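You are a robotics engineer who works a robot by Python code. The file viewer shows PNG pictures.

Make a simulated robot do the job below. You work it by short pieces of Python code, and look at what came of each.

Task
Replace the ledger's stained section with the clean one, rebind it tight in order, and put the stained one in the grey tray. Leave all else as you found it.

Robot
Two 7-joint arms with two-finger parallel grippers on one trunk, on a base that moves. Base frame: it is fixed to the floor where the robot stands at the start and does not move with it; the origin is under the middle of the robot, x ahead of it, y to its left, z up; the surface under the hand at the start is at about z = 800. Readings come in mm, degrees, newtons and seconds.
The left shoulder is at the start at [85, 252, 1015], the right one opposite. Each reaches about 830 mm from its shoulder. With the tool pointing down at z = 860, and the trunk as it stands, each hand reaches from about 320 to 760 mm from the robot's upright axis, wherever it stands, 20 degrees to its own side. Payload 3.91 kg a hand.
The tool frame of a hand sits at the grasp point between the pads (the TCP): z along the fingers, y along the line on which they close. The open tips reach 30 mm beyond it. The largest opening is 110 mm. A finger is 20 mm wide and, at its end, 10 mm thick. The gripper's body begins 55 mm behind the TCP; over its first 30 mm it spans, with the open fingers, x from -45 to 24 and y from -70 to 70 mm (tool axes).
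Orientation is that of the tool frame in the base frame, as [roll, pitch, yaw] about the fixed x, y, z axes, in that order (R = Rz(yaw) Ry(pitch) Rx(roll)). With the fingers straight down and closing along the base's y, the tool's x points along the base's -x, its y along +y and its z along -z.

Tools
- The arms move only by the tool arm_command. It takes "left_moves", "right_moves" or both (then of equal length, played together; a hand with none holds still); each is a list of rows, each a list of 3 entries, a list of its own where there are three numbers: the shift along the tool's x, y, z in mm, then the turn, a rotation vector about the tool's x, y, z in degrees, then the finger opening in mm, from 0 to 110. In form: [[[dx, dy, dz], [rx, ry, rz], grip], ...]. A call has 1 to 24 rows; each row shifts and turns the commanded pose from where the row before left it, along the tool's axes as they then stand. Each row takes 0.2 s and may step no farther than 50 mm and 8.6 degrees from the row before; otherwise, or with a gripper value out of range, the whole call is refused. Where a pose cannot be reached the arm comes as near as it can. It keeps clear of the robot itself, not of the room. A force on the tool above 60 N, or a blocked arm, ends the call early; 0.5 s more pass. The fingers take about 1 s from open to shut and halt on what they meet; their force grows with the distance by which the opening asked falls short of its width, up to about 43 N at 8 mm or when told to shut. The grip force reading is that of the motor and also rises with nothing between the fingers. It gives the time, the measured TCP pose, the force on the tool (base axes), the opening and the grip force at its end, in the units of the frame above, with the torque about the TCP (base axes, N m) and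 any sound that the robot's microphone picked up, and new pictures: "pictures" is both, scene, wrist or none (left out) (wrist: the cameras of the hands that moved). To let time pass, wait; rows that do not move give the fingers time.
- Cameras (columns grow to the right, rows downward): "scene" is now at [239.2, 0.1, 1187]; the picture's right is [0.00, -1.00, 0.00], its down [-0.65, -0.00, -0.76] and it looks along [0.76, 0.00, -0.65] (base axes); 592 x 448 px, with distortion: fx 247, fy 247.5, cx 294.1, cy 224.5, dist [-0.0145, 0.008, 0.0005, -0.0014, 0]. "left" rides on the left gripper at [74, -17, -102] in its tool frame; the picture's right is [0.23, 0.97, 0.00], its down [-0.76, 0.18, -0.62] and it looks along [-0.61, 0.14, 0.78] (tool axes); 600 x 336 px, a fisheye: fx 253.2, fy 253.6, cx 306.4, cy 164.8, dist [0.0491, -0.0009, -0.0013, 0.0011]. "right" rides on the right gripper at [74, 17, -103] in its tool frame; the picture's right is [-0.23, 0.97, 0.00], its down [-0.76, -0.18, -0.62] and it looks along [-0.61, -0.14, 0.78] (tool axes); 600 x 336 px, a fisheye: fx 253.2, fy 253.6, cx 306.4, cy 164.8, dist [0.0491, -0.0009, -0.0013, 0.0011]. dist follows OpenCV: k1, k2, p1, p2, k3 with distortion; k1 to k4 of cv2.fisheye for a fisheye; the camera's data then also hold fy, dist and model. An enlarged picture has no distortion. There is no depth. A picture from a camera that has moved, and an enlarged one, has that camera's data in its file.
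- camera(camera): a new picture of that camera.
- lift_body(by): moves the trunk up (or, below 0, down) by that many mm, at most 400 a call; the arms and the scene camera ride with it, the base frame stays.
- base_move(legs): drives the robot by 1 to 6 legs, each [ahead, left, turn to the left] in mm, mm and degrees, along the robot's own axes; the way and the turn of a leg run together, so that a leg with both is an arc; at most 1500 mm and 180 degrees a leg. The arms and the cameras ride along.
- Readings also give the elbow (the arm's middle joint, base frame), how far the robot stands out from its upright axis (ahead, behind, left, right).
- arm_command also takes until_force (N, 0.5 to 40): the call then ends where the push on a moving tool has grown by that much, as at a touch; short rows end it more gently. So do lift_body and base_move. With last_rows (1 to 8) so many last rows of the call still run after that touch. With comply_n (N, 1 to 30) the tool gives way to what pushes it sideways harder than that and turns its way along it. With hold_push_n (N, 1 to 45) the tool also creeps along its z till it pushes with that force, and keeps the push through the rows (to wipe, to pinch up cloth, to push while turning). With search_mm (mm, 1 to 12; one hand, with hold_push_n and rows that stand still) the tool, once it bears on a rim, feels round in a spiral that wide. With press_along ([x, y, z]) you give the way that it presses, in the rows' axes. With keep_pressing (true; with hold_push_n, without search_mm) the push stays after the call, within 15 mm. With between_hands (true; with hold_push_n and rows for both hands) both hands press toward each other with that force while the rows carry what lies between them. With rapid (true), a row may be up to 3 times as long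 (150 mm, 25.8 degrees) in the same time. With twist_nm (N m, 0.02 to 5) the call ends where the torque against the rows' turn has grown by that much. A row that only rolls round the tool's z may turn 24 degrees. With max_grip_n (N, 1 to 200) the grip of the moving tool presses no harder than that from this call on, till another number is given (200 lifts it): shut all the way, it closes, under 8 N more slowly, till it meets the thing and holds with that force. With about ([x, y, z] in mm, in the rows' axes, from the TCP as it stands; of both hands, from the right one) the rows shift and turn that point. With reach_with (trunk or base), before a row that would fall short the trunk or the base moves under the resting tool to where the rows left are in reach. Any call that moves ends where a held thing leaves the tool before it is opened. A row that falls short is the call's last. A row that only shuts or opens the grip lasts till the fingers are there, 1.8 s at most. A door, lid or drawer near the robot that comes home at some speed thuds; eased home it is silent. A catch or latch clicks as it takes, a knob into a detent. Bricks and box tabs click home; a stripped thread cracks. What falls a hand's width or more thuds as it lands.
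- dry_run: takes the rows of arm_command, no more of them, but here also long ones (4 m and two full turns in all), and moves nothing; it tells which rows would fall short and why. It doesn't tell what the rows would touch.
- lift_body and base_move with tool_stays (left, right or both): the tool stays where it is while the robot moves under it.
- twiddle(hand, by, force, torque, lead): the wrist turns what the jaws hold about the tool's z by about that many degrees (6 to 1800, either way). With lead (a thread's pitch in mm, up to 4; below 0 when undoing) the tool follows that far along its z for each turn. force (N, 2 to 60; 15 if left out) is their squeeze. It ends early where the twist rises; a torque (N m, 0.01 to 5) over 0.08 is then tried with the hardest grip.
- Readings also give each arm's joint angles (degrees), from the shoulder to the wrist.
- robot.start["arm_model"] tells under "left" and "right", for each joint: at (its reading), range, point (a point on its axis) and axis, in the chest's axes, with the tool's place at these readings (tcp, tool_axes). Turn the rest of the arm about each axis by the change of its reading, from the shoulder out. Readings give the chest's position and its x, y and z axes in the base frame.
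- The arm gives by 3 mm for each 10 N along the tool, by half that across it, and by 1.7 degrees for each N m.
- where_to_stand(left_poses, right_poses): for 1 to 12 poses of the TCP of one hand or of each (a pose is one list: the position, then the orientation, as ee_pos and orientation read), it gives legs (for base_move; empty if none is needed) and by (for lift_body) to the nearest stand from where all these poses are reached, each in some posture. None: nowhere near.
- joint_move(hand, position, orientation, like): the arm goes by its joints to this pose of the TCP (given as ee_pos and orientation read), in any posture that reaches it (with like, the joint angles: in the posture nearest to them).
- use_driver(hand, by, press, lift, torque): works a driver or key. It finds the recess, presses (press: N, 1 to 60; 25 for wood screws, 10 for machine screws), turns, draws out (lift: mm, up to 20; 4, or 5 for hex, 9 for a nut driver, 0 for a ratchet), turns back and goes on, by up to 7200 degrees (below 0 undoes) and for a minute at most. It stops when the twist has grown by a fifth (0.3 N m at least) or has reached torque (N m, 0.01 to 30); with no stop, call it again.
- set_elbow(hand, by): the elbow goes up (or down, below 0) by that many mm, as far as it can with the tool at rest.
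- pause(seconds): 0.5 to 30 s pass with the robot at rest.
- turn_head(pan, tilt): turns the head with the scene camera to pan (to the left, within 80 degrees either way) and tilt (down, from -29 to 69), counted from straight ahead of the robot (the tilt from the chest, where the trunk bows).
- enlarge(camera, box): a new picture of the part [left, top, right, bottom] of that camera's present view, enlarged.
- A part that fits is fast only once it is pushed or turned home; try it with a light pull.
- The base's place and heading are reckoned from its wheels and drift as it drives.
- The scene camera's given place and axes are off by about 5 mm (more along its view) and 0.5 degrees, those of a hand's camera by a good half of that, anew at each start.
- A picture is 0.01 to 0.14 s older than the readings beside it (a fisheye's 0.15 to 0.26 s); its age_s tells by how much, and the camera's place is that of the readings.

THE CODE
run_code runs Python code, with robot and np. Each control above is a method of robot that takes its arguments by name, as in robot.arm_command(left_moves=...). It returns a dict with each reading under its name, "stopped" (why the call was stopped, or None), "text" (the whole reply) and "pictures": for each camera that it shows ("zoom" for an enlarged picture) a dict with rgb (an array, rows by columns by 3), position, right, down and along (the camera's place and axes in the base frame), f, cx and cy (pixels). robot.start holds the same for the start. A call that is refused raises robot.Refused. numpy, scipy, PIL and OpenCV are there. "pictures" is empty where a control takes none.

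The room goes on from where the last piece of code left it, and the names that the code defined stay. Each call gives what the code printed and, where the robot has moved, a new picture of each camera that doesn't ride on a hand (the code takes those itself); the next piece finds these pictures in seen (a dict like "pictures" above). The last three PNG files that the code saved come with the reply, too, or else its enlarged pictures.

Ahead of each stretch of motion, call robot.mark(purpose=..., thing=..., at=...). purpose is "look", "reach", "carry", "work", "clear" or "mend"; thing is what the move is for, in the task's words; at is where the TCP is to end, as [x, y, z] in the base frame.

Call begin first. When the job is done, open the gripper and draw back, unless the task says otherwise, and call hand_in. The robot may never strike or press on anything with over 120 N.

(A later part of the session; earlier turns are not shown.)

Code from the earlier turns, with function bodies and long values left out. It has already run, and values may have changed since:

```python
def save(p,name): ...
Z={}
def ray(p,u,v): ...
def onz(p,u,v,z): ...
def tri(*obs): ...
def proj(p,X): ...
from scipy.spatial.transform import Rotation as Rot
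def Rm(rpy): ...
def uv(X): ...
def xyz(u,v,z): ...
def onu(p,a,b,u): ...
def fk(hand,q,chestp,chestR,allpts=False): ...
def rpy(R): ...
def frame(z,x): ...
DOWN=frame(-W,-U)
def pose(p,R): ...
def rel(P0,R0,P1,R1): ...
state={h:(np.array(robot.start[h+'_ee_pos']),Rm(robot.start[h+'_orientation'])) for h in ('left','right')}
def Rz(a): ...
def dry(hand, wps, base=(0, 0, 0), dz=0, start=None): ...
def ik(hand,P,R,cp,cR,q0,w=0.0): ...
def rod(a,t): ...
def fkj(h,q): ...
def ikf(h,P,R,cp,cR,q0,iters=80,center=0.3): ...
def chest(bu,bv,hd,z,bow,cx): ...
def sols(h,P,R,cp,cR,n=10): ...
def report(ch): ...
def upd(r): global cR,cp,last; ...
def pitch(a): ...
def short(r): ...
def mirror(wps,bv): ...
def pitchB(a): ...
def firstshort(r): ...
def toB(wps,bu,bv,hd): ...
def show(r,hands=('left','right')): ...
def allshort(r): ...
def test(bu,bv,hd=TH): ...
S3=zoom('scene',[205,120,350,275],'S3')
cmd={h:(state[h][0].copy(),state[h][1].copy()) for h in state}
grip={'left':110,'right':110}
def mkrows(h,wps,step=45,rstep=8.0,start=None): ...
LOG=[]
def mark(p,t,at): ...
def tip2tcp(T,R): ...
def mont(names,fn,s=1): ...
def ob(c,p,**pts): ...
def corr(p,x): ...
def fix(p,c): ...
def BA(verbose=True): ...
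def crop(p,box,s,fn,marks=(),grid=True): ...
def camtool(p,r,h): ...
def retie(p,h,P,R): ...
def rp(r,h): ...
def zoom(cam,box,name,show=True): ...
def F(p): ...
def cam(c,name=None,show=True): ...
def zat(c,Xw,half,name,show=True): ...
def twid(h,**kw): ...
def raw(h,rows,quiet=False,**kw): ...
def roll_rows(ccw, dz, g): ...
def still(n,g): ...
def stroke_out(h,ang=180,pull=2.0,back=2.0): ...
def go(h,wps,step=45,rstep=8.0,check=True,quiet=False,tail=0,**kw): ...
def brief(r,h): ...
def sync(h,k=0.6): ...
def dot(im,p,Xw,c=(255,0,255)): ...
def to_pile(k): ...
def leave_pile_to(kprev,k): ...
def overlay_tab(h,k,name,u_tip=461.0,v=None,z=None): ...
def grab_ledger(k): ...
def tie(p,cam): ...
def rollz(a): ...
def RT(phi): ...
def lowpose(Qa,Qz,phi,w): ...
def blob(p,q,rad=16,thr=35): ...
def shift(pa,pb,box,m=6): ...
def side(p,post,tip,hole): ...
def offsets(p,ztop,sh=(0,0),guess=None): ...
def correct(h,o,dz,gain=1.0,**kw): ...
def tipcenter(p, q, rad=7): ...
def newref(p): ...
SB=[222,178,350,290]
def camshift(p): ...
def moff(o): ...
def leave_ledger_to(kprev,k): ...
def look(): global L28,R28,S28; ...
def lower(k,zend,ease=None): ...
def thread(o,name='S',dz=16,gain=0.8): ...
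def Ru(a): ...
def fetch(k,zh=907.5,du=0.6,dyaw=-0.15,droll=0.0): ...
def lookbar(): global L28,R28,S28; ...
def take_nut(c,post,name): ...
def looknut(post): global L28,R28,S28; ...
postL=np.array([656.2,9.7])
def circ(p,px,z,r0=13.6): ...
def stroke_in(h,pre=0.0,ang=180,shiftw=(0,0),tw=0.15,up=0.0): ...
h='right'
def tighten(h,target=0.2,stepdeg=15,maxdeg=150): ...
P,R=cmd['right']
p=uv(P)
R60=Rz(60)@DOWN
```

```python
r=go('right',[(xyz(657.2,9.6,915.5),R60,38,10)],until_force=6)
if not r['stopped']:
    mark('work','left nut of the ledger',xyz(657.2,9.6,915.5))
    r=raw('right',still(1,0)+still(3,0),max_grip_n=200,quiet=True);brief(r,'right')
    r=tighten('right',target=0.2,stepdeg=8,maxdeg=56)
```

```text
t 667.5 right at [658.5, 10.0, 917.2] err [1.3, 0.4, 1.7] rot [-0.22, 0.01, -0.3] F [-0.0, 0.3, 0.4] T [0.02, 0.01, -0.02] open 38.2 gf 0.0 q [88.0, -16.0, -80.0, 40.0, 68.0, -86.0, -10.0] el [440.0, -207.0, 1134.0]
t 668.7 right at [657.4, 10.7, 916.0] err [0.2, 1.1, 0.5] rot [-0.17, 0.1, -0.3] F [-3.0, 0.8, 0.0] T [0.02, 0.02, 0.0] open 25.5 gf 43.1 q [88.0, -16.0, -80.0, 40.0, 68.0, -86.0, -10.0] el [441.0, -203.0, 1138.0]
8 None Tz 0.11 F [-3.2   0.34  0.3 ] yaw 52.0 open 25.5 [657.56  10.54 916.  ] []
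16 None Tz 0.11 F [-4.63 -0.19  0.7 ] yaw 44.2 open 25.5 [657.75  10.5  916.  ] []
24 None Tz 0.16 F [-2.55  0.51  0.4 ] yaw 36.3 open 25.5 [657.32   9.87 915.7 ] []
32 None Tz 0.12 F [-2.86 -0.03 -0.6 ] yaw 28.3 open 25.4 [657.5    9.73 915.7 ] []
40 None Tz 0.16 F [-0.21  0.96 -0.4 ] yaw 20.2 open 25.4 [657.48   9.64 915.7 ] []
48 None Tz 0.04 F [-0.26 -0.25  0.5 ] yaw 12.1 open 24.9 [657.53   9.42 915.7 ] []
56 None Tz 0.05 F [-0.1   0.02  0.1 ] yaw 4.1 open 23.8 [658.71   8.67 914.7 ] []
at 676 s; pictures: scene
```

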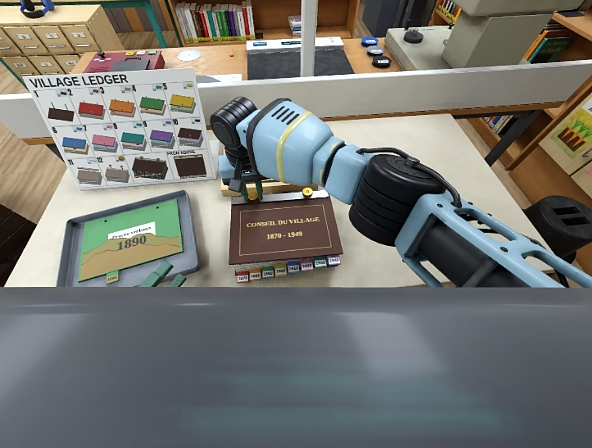

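```python
for r in LOG[-4:]:
    print(r['text']);print('--')
zoom('right',[225,55,385,195],'r')
zoom('scene',[228,170,288,215],'s')
cam('right','rfull')
```

```text
t: 673.1
left_ee_pos: [403.7, 275.7, 896.6]
left_orientation: [89.9, 0.0, 66.4]
left_wrist_force: [-0.9, 0.1, -0.6]
left_mean force: [0.22, -0.25, 0.26]
left_torque: [-0.01, 0.01, -0.01]
left_opening: 59.4
left_grip_force: 0.1
left_joint angles: [41.5, 74.3, -100.6, 123.0, -97.3, -60.9, 48.1]
left_elbow: [158.7, 556.2, 1117.8]
right_ee_pos: [642.6, 139.5, 915.7]
right_orientation: [-179.9, -0.4, -140.3]
right_wrist_force: [-2.8, -0.6, -0.6]
right_mean force: [-2.6, -0.18, 0.0]
right_torque: [-0.04, 0.0, 0.12]
right_opening: 25.4
right_grip_force: 42.6
right_joint angles: [87.7, -16.6, -79.9, 39.5, 67.7, -86.7, 21.0]
right_elbow: [467.3, -112.9, 1135.9]
right joints allow a turn about the tool's z of: [150.0, -190.0]
trunk travel left (down, up): [-479.0, 35.0]
robot x, y, heading: [129.4, -18.9, 5.0]
stands out: [577.0, 280.0, 634.0, 320.0]
chest position: [142.5, -12.7, 1231.1]
chest axes: [[0.9603, 0.0876, -0.2647], [-0.0908, 0.9959, 0.0], [0.2636, 0.024, 0.9643]]
head pan, tilt: [0.0, 58.0]
--
t: 674.2
left_ee_pos: [403.9, 275.8, 896.5]
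left_orientation: [89.9, 0.0, 66.4]
left_wrist_force: [-0.5, 0.5, -0.6]
left_mean force: [-0.13, -0.03, 0.19]
left_torque: [0.02, 0.02, 0.01]
left_opening: 59.4
left_grip_force: 0.1
left_joint angles: [41.5, 74.3, -100.6, 123.0, -97.3, -60.9, 48.1]
left_elbow: [158.7, 556.2, 1117.8]
right_ee_pos: [642.6, 139.4, 915.7]
right_orientation: [-179.9, 0.2, -148.4]
right_wrist_force: [-0.4, 0.9, -0.4]
right_mean force: [-0.34, 0.32, -0.07]
right_torque: [-0.07, -0.02, 0.16]
right_opening: 25.4
right_grip_force: 43.1
right_joint angles: [87.3, -16.2, -79.2, 40.7, 66.6, -86.9, 29.5]
right_elbow: [472.5, -112.6, 1136.0]
right joints allow a turn about the tool's z of: [140.0, -200.0]
trunk travel left (down, up): [-479.0, 35.0]
robot x, y, heading: [129.4, -18.9, 5.0]
stands out: [575.0, 280.0, 634.0, 320.0]
chest position: [142.8, -12.6, 1231.1]
chest axes: [[0.9603, 0.0876, -0.2649], [-0.0908, 0.9959, 0.0], [0.2638, 0.0241, 0.9643]]
head pan, tilt: [0.0, 58.0]
--
t: 675.3
left_ee_pos: [404.0, 275.7, 896.5]
left_orientation: [89.9, 0.0, 66.4]
left_wrist_force: [0.3, -0.8, 0.6]
left_mean force: [-0.11, 0.19, -0.13]
left_torque: [0.01, -0.02, 0.0]
left_opening: 59.4
left_grip_force: 0.1
left_joint angles: [41.5, 74.3, -100.6, 123.0, -97.3, -60.9, 48.1]
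left_elbow: [158.7, 556.2, 1117.8]
right_ee_pos: [642.7, 139.2, 915.7]
right_orientation: [-179.9, 0.0, -156.5]
right_wrist_force: [-0.2, -0.3, 0.5]
right_mean force: [0.21, -0.05, -0.25]
right_torque: [0.01, 0.04, 0.04]
right_opening: 24.9
right_grip_force: 42.8
right_joint angles: [86.9, -16.2, -78.3, 40.6, 65.6, -87.3, 37.4]
right_elbow: [468.6, -113.9, 1136.9]
right joints allow a turn about the tool's z of: [130.0, -210.0]
trunk travel left (down, up): [-479.0, 35.0]
robot x, y, heading: [129.4, -18.9, 5.0]
stands out: [575.0, 280.0, 634.0, 320.0]
chest position: [142.8, -12.7, 1231.1]
chest axes: [[0.9603, 0.0876, -0.265], [-0.0908, 0.9959, 0.0], [0.2639, 0.024, 0.9643]]
head pan, tilt: [0.0, 58.0]
--
t: 676.4
left_ee_pos: [404.0, 275.7, 896.5]
left_orientation: [89.9, 0.0, 66.4]
left_wrist_force: [-0.1, -0.8, 0.2]
left_mean force: [0.15, -0.12, -0.27]
left_torque: [-0.02, -0.03, 0.02]
left_opening: 59.4
left_grip_force: 0.0
left_joint angles: [41.5, 74.3, -100.6, 123.0, -97.3, -60.9, 48.1]
left_elbow: [158.7, 556.2, 1117.8]
right_ee_pos: [644.0, 138.7, 914.7]
right_orientation: [-180.0, 0.1, -164.5]
right_wrist_force: [-0.1, 0.0, 0.1]
right_mean force: [0.13, -0.02, -0.05]
right_torque: [0.03, 0.0, 0.05]
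right_opening: 23.8
right_grip_force: 42.5
right_joint angles: [86.6, -16.3, -77.4, 40.5, 64.7, -87.6, 45.2]
right_elbow: [467.0, -114.9, 1132.5]
right joints allow a turn about the tool's z of: [130.0, -220.0]
trunk travel left (down, up): [-479.0, 35.0]
robot x, y, heading: [129.4, -18.9, 5.0]
stands out: [576.0, 280.0, 634.0, 320.0]
chest position: [142.8, -12.7, 1231.1]
chest axes: [[0.9603, 0.0876, -0.2649], [-0.0908, 0.9959, 0.0], [0.2638, 0.024, 0.9643]]
head pan, tilt: [0.0, 58.0]
--
at 676 s; pictures: r.png, s.png, rfull.png
```

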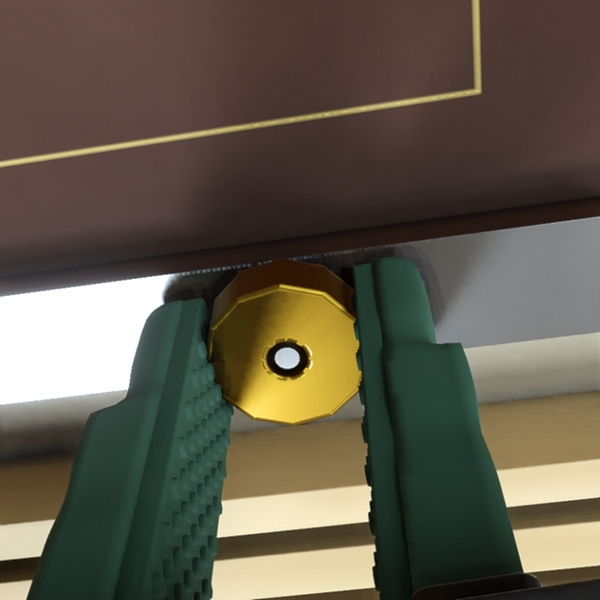

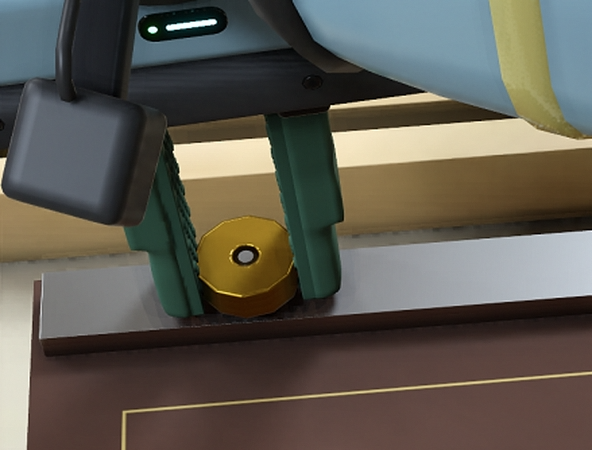

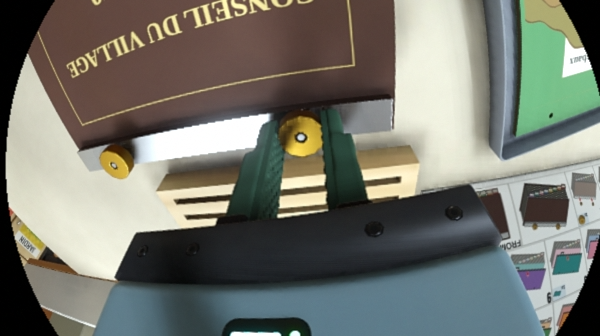

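```python
def phase(p,pts,c,z=896):
    p=F(p);C=uv(onz(p,c[0],c[1],z));out=[]
    for x,y in pts:
        d=uv(onz(p,x,y,z))-C;out.append((round(float(np.hypot(d[0],d[1])),1),round(float(np.degrees(np.arctan2(d[1],d[0]))%30),1)))
    return C,out
print(phase(Z['r.png'],[(260,207),(317,206),(366,231),(392,274),(390,322),(366,362),(326,383),(272,383),(224,364),(196,324),(193,276),(216,233)],(292,297)))
print(phase(Z['r'],[(278,285),(325,293),(340,410),(298,423),(255,420),(215,322),(238,297)],(288,358)))
zoom('right',[270,100,335,165],'r2')
print([ (r['t'],r['right_opening'],r['right_torque'][2],r['right_orientation'][2],r['right_ee_pos'][2]) for r in LOG[-60:]])
```

```text
(array([657.09,   8.01, 896.  ]), [(13.0, 3.9), (13.0, 2.7), (13.2, 1.8), (13.2, 1.4), (13.4, 0.9), (13.9, 2.0), (13.9, 5.8), (13.5, 4.7), (13.8, 4.6), (13.3, 4.5), (13.0, 3.5), (13.0, 3.2)])
(array([656.47,   8.18, 896.  ]), [(13.1, 27.1), (13.1, 24.8), (13.4, 1.2), (13.1, 27.9), (13.7, 26.3), (13.1, 21.0), (13.3, 25.6)])
[(555.6, 24.7, 0.05, -38.5, 919.9), (557.7, 24.7, 0.0, 141.3, 919.9), (561.3, 24.7, 0.01, -38.4, 918.9), (563.4, 24.7, 0.08, 141.4, 918.2), (567.0, 24.7, 0.0, -38.3, 918.5), (569.1, 24.5, 0.0, 141.3, 917.8), (572.7, 24.8, 0.01, -38.4, 917.3), (574.8, 24.8, -0.03, 141.3, 916.0), (578.4, 24.8, -0.03, -38.4, 916.0), (580.5, 24.5, -0.01, 141.5, 916.0), (584.1, 24.7, -0.03, -38.2, 915.5), (586.7, 24.7, -0.09, 175.5, 915.0), (588.0, 24.4, 0.1, 169.7, 915.0), (588.9, 24.4, 0.15, 163.8, 915.0), (589.8, 24.4, 0.11, 158.1, 915.0), (590.7, 24.4, 0.11, 151.5, 915.0), (591.6, 24.4, 0.14, 145.9, 914.9), (592.5, 24.4, 0.13, 140.0, 914.9), (593.4, 24.4, 0.14, 133.8, 914.9), (594.3, 24.4, 0.16, 122.1, 914.9), (595.2, 24.4, 0.15, 109.7, 914.8), (596.1, 24.4, 0.23, 97.8, 914.8), (597.4, 38.2, 0.02, 106.4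, 938.3), (601.5, 38.9, -0.01, -138.8, 851.6), (603.0, 36.0, -0.02, -139.0, 834.1), (604.4, 26.0, -0.02, -138.3, 834.0), (608.5, 26.0, 0.01, -38.6, 933.7), (611.9, 25.7, -0.02, -38.6, 921.8), (614.2, 26.0, 0.01, 141.4, 921.9), (617.6, 26.0, -0.04, -38.5, 920.1), (619.8, 26.0, 0.02, 141.2, 919.6), (623.3, 25.7, 0.03, -38.6, 919.7), (625.4, 25.9, -0.05, 141.1, 919.1), (628.9, 25.9, 0.0, -38.4, 919.2), (631.0, 25.9, 0.07, 141.0, 918.3), (634.5, 25.9, -0.01, -38.3, 918.3), (636.6, 25.8, -0.02, 140.9, 917.6), (640.1, 25.8, 0.02, -38.5, 917.7), (642.2, 25.8, -0.05, 141.4, 917.2), (645.8, 25.9, -0.01, -38.5, 916.5), (647.9, 25.9, 0.0, 141.2, 916.0), (651.6, 25.9, 0.02, -38.6, 915.4), (654.1, 25.9, -0.07, 141.6, 914.9), (657.6, 25.9, 0.0, -38.6, 915.0), (658.5, 24.7, -0.13, -53.5, 915.0), (660.0, 24.2, 0.12, -68.4, 915.0), (661.1, 24.2, 0.15, -83.3, 914.9), (662.2, 24.2, 0.2, -98.3, 914.9), (663.3, 24.2, 0.23, -113.2, 914.9), (664.6, 38.2, 0.02, -108.8, 934.3), (666.4, 38.2, 0.02, -108.9, 933.4), (667.5, 38.2, -0.02, -108.9, 917.2), (668.7, 25.5, 0.0, -108.9, 916.0), (669.8, 25.5, 0.11, -116.6, 916.0), (670.9, 25.5, 0.11, -124.4, 916.0), (672.0, 25.5, 0.16, -132.3, 915.7), (673.1, 25.4, 0.12, -140.3, 915.7), (674.2, 25.4, 0.16, -148.4, 915.7), (675.3, 24.9, 0.04, -156.5, 915.7), (676.4, 23.8, 0.05, -164.5, 914.7)]
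at 676 s; pictures: r2.png
```

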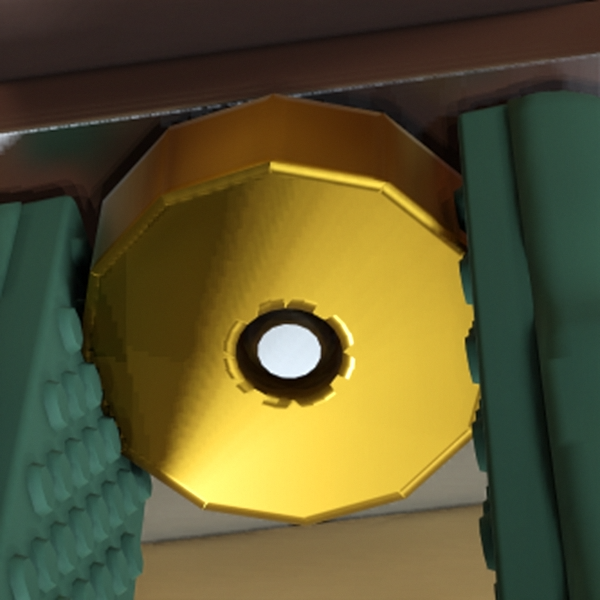

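```python
from PIL import Image
ims=[Z['r2']['rgb']]
for i in range(2):
    r=raw('right',[[[0,0,0.01],[0,0,4],0]]*2+still(3,0),max_grip_n=200,twist_nm=0.4,quiet=True)
    print(r['t'],r['stopped'],r['right_torque'],r['right_mean force'] if 'right_mean force' in r else '',r['right_opening'],r['right_orientation'],uv(state['right'][0]),[l for l in r['text'].split('\n') if not l.startswith(('t:','left_','right_','trunk','robot x','stands','chest','head','right joints'))])
    ims.append(zoom('right',[270,100,335,165],'r3_%d'%i,False)['rgb'])
    if r['stopped'] or r['right_torque'][2]>0.2: break
Image.fromarray(np.hstack(ims)).save('cmp.png')
```

```text
677.5 None [0.06, 0.02, 0.16] [0.27, -0.25, 0.4] 24.0 [-179.9, 0.1, -172.3] [658.69   8.57 914.7 ] []
678.6 None [-0.01, 0.02, 0.24] [-0.12, -0.65, 0.15] 24.0 [-179.9, 0.1, 179.6] [658.65   8.38 914.7 ] []
at 679 s; pictures: scene, cmp.png
```

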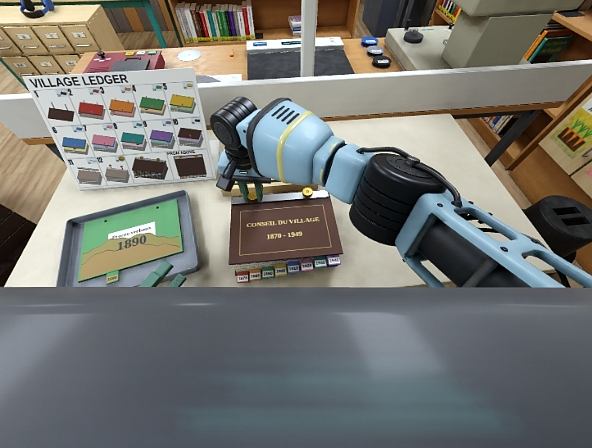

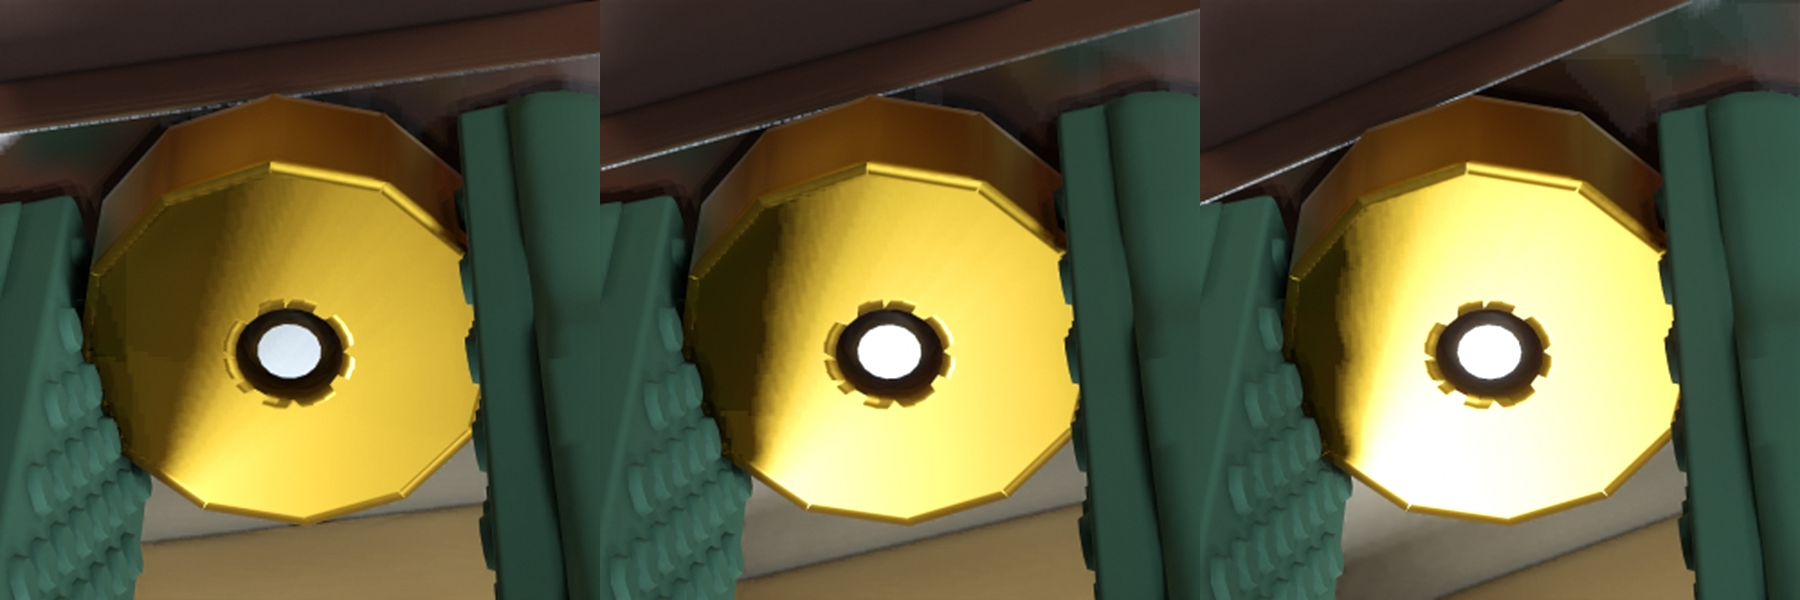

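```python
p=zoom('scene',SB,'s')
print([k for k in Z.keys()][:20])
print(uv(state['right'][0]),uv(cmd['right'][0]),np.degrees(Rot.from_matrix(cmd['right'][1]@DOWN.T).as_rotvec()))
for nm,c in [('FL',(66,346)),('FR',(524,302))]:
    print(nm,uv(onz(F(p),c[0],c[1],875)))
try:
    q=S3 if 'S3' in globals() else Z['S3'];save(q,'S3.png');print(q['rgb'].shape)
except Exception as e: print(e)
wps=[(xyz(658,8.5,934),cmd['right'][1],40,20),(xyz(500,-55,930),DOWN,80),(xyz(468,-61,918),DOWN,80),(xyz(467,-61,894),DOWN,80),(xyz(521,-61,894),DOWN,80)]
rows,end,g=mkrows('right',wps,45,8)
print(len(rows));print(robot.dry_run(right_moves=rows)['text'])
```

```text
['L0', 'R0', 'S0', 'I0', 'I1', 'R1', 'L1', 'S1', 'G', 'A', 'B', 'C', 'S2', 'T2', 'I2', 'left', 'right', 'S3', 'L3', 'R3']
[658.65   8.38 914.7 ] [657.2   9.6 915.3] [  0.   0. -12.]
FL [483.51  68.52 875.  ]
FR [ 483.04 -190.12  875.  ]
(450, 592, 3)
9
every row is in reach
at 679 s; pictures: scene, s.png, S3.png
```

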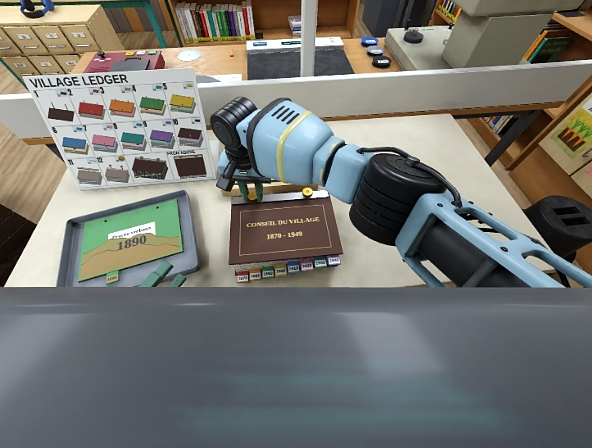

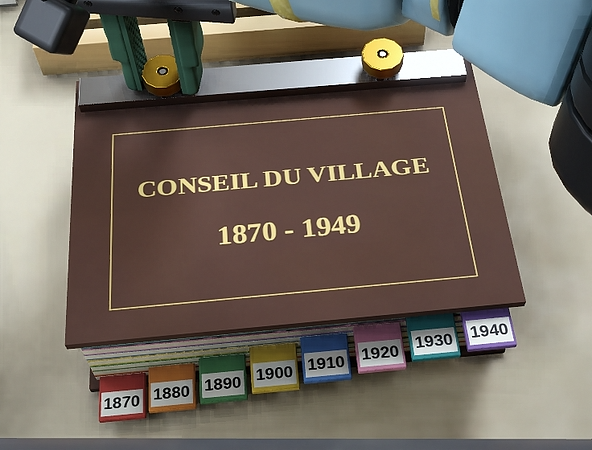

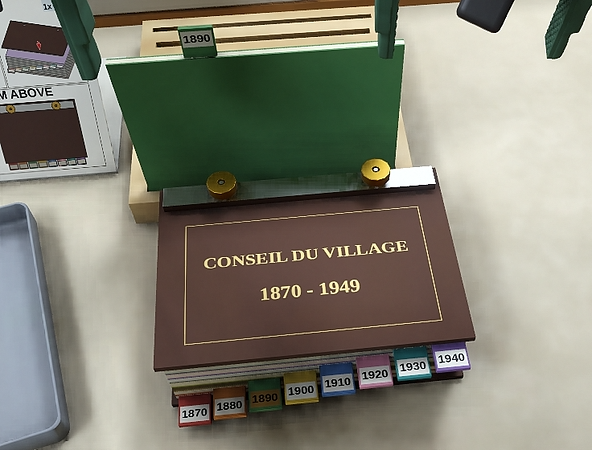

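```python
for nm,c in [('FL',(154,368)),('FR',(475,339))]:
    print('orig',nm,uv(onz(F(q),c[0],c[1],875)))
for nm,c in [('1920',(378,323)),('1930',(434,315)),('1910',(326,335))]:
    print(nm,[uv(onz(F(p),c[0],c[1],z)) for z in (850,)])
Rc=cmd['right'][1]
mark('clear','left nut of the ledger',xyz(657.5,9,938))
r=go('right',[(cmd['right'][0],Rc,40),(xyz(657.5,9,938),Rc,40,14)],max_grip_n=200)
mark('reach','ledger',xyz(466,-61,894))
r=go('right',[(xyz(500,-52,932),DOWN,76),(xyz(469,-60,922),DOWN,76),(xyz(465,-61,908),DOWN,76,15)],tail=1)
zoom('right',[150,40,450,230],'r')
zoom('scene',SB,'s')
```

```text
Traceback (most recent call last):
  File "code160", line 2, in <module>
    print('orig',nm,uv(onz(F(q),c[0],c[1],875)))
                           ~^^^
  File "code41", line 38, in F
    def F(p): return corr(p,CAL[p['cam']])
                                ~^^^^^^^
KeyError: 'cam'
at 679 s; pictures: none, as the robot has not moved
```

```python
try:
    q=Z['S3'] if 'cam' in Z['S3'] else dict(q,cam='scene')
    for nm,c in [('FL',(154,368)),('FR',(475,339))]:
        print('orig',nm,uv(onz(F(q),c[0],c[1],875)))
except Exception as e: print('no orig',repr(e))
Rc=cmd['right'][1]
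mark('clear','left nut of the ledger',xyz(657.5,9,938))
r=raw('right',still(1,40),max_grip_n=200,quiet=True)
r=go('right',[(xyz(657.5,9,938),Rc,40,14)])
mark('reach','ledger',xyz(466,-61,894))
r=go('right',[(xyz(500,-52,932),DOWN,76),(xyz(469,-60,922),DOWN,76),(xyz(465,-61,908),DOWN,76,15)],tail=1)
zoom('right',[150,40,450,230],'r')
zoom('scene',SB,'s')
```

```text
orig FL [529.63  68.72 875.  ]
orig FR [ 528.58 -190.09  875.  ]
t 680.1 right at [657.7, 9.7, 938.6] err [0.2, 0.7, 0.6] rot [-0.31, -0.03, -0.2] F [0.3, -0.6, -0.3] T [0.02, 0.04, 0.04] open 39.8 gf 0.0 q [88.0, -15.0, -77.0, 43.0, 66.0, -90.0, 63.0] el [443.0, -207.0, 1142.0]
t 682.0 right at [467.0, -60.6, 908.3] err [2.0, 0.4, 0.3] rot [-0.3, 0.0, -0.3] F [-0.1, 1.0, -0.8] T [0.0, 0.0, -0.01] open 76.0 gf 0.0 q [76.0, 12.0, -83.0, 107.0, 63.0, -99.0, 86.0] el [411.0, -364.0, 1065.0]
at 682 s; pictures: scene, r.png, s.png
```

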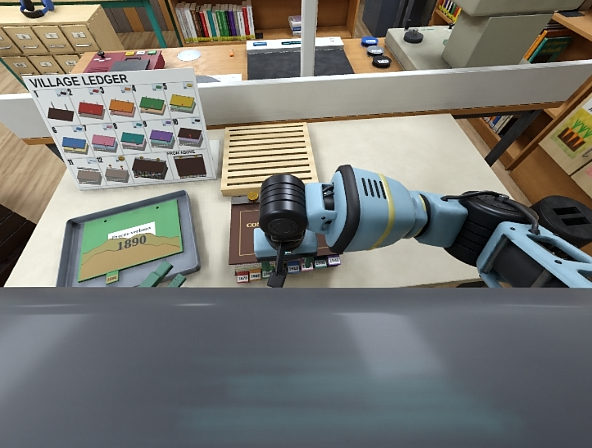

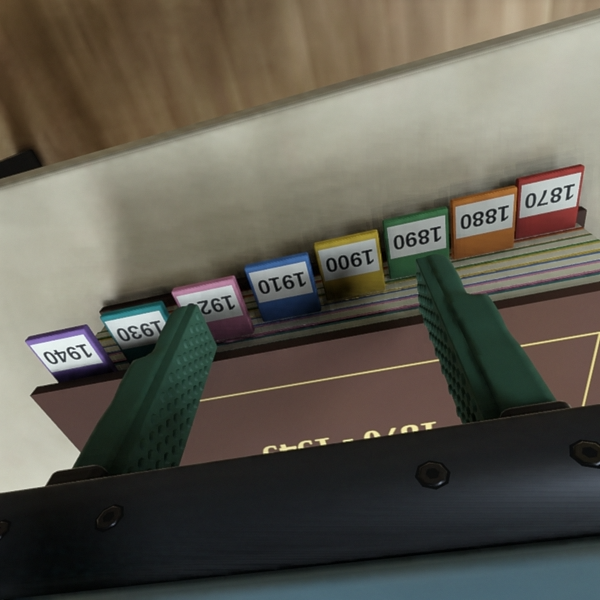

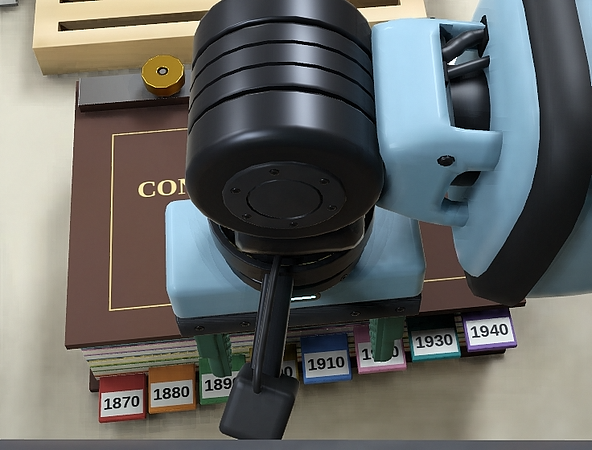

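```python
r=go('right',[(xyz(467,-61,893),DOWN,76,16)],until_force=6)
if not r['stopped']:
    mark('work','ledger',xyz(520,-61,893))
    r=go('right',[(xyz(520,-61,893),DOWN,76,9)],until_force=25)
p=zoom('scene',[215,150,360,275],'s')
zoom('right',[150,40,450,230],'r')
```

```text
t 683.0 right at [469.0, -61.2, 893.7] err [2.0, -0.2, 0.7] rot [-0.3, 0.0, -0.3] F [-0.1, 0.5, -0.2] T [-0.01, -0.02, 0.0] open 76.0 gf 0.0 q [76.0, 12.0, -85.0, 105.0, 62.0, -96.0, 85.0] el [416.0, -364.0, 1064.0]
t 685.5 right at [518.5, -59.7, 894.2] err [-1.5, 1.3, 1.2] rot [-0.2, 0.5, 0.0] F [-8.5, -0.3, 0.8] T [-0.06, 0.12, 0.03] open 76.0 gf 0.0 q [78.0, 10.0, -83.0, 95.0, 63.0, -95.0, 76.0] el [422.0, -351.0, 1077.0]
at 685 s; pictures: scene, s.png, r.png
```

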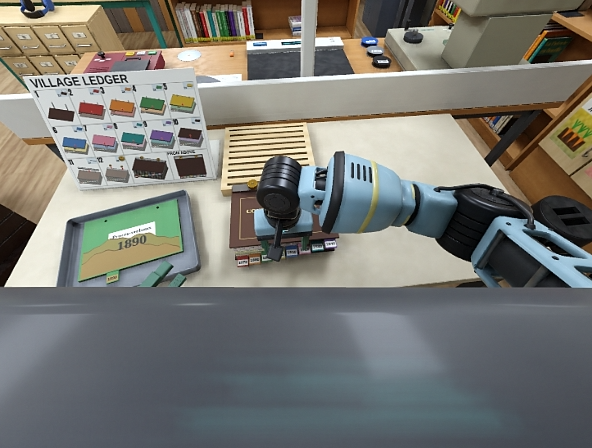

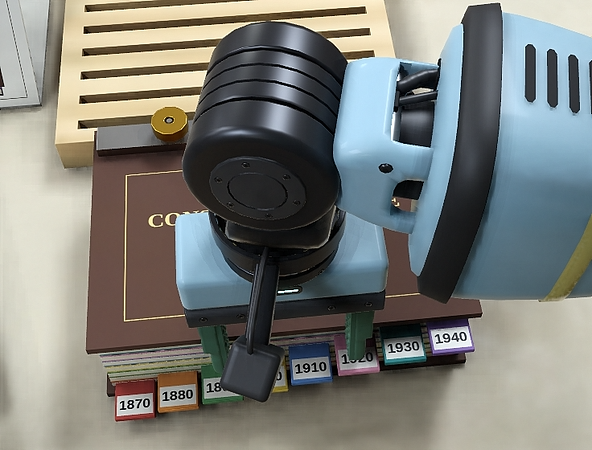

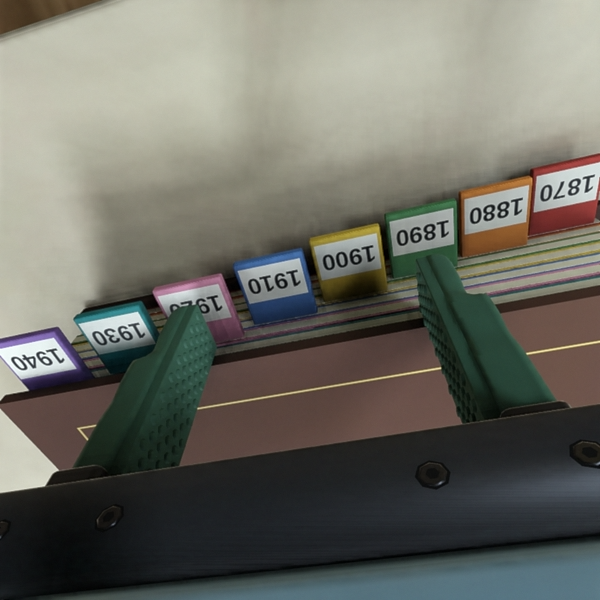

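```python
for nm,c in [('FL',(86,349)),('FR',(482,313))]:
    print(nm,uv(onz(F(p),c[0],c[1],875)))
wr=[(xyz(510,-61,905),DOWN,76,20),(xyz(500,-90,960),DOWN,76),(xyz(490,-290,1010),DOWN,76)]
rowsR,endR,g=mkrows('right',wr,45,8)
print(len(rowsR));print(robot.dry_run(right_moves=rowsR)['text'])
Pl,Rl=cmd['left'];print(uv(Pl),uv(Rl[:,2]))
wl=[(Pl+np.array([0,0,60.])-30*Rl[:,2],Rl,60),(xyz(400,260,1000),Rl,60)]
rowsL,endL,g=mkrows('left',wl,45,8)
print(len(rowsL));print(robot.dry_run(left_moves=rowsL)['text'])
```

```text
FL [526.46  69.35 875.  ]
FR [ 525.57 -190.58  875.  ]
8
every row is in reach
[450. 190. 897.] [ 0.82 -0.57  0.  ]
4
every row is in reach
at 685 s; pictures: scene
```

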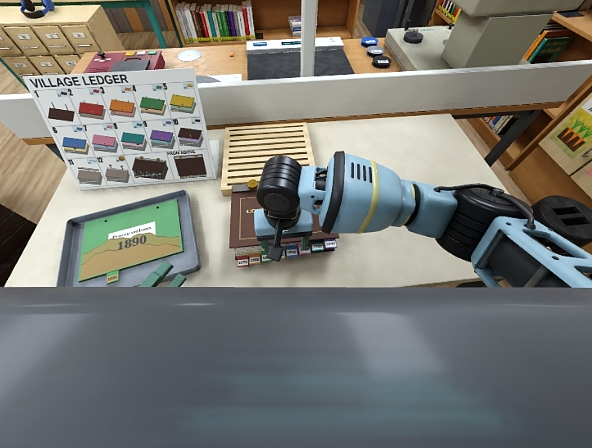

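```python
rowsL,endL,g=mkrows('left',[(Pl+np.array([0,0,55.])-25*Rl[:,2],Rl,60,16),(xyz(395,250,1000),Rl,60,17)],45,8)
print(len(rowsL),len(rowsR))
n=max(len(rowsL),len(rowsR));rowsL+=still(n-len(rowsL),60);rR=rowsR+still(n-len(rowsR),76)
d=robot.dry_run(left_moves=rowsL,right_moves=rR);print(d['text'])
if 'every row' in d['text']:
    mark('clear','ledger',xyz(490,-290,1010))
    r=robot.arm_command(left_moves=rowsL,right_moves=rR);upd(r);LOG.append(r);cmd['left']=endL;cmd['right']=endR
    brief(r,'right');brief(r,'left')
zoom('scene',[205,120,350,275],'f1')
zoom('scene',[225,228,345,272],'f2')
zoom('scene',[45,170,215,295],'f3')
```

```text
9 8
every row is in reach
t 687.7 right at [490.6, -289.0, 1009.7] err [0.6, 1.0, -0.3] rot [-0.2, 0.1, -0.2] F [-0.3, -0.5, -0.5] T [-0.02, 0.01, 0.02] open 76.0 gf 0.1 q [86.0, 49.0, -72.0, 122.0, 81.0, -99.0, 64.0] el [332.0, -551.0, 1154.0]
t 687.7 left at [394.2, 251.6, 1001.3] err [-0.8, 1.6, 1.3] rot [-0.14, -0.02, 0.0] F [-1.0, -0.8, 0.7] T [0.01, 0.05, 0.0] open 59.4 gf 0.0 q [38.0, 100.0, -102.0, 140.0, -108.0, -63.0, 57.0] el [205.0, 537.0, 1250.0]
at 688 s; pictures: scene, f1.png, f2.png, f3.png
```

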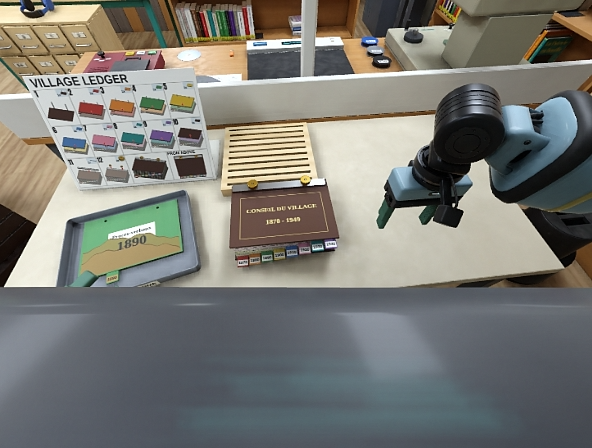

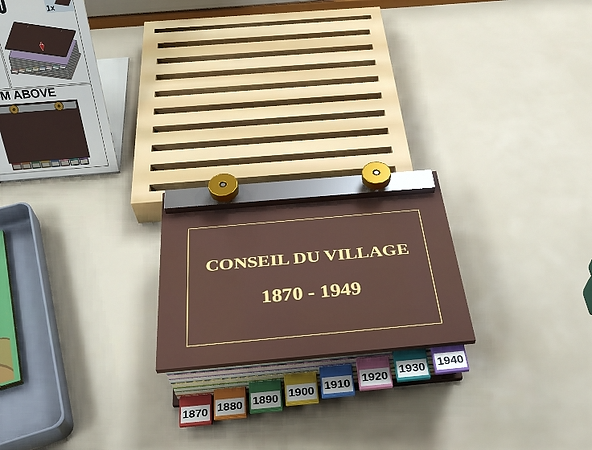

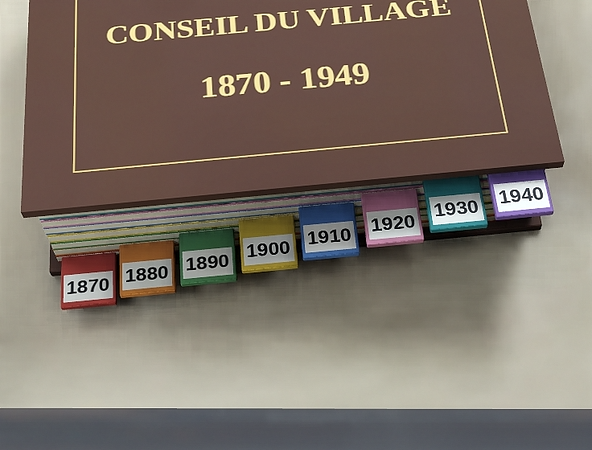

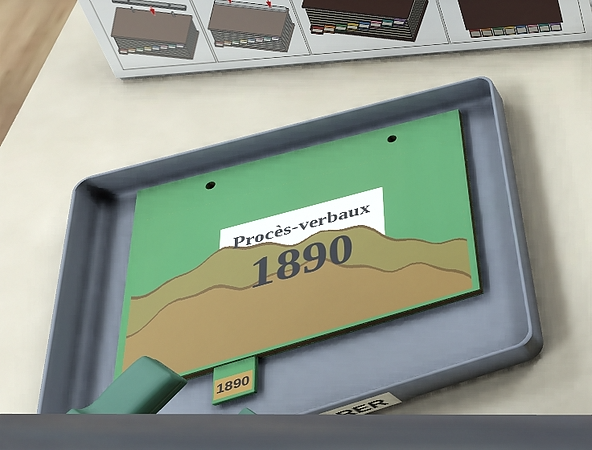

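```python
zoom('scene',[228,160,330,205],'f4')
cam('right','f5');cam('left','f6')
```

```text
at 688 s; pictures: f4.png, f5.png, f6.png
```

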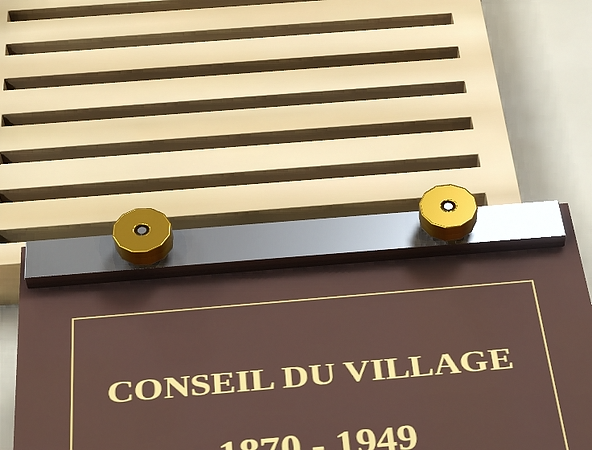

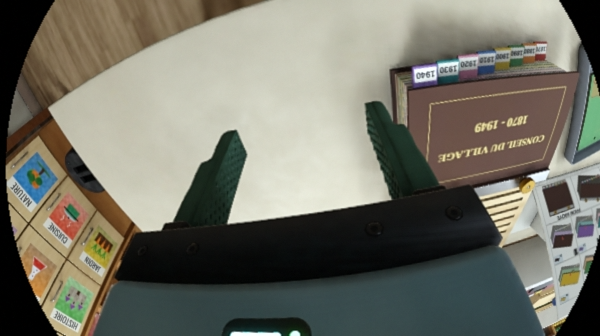

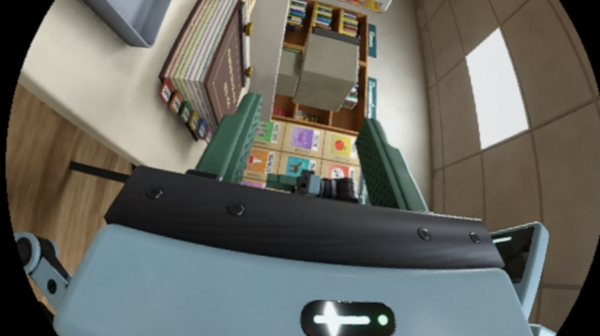

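Request:
hand_in()

```text
Handed in.
```

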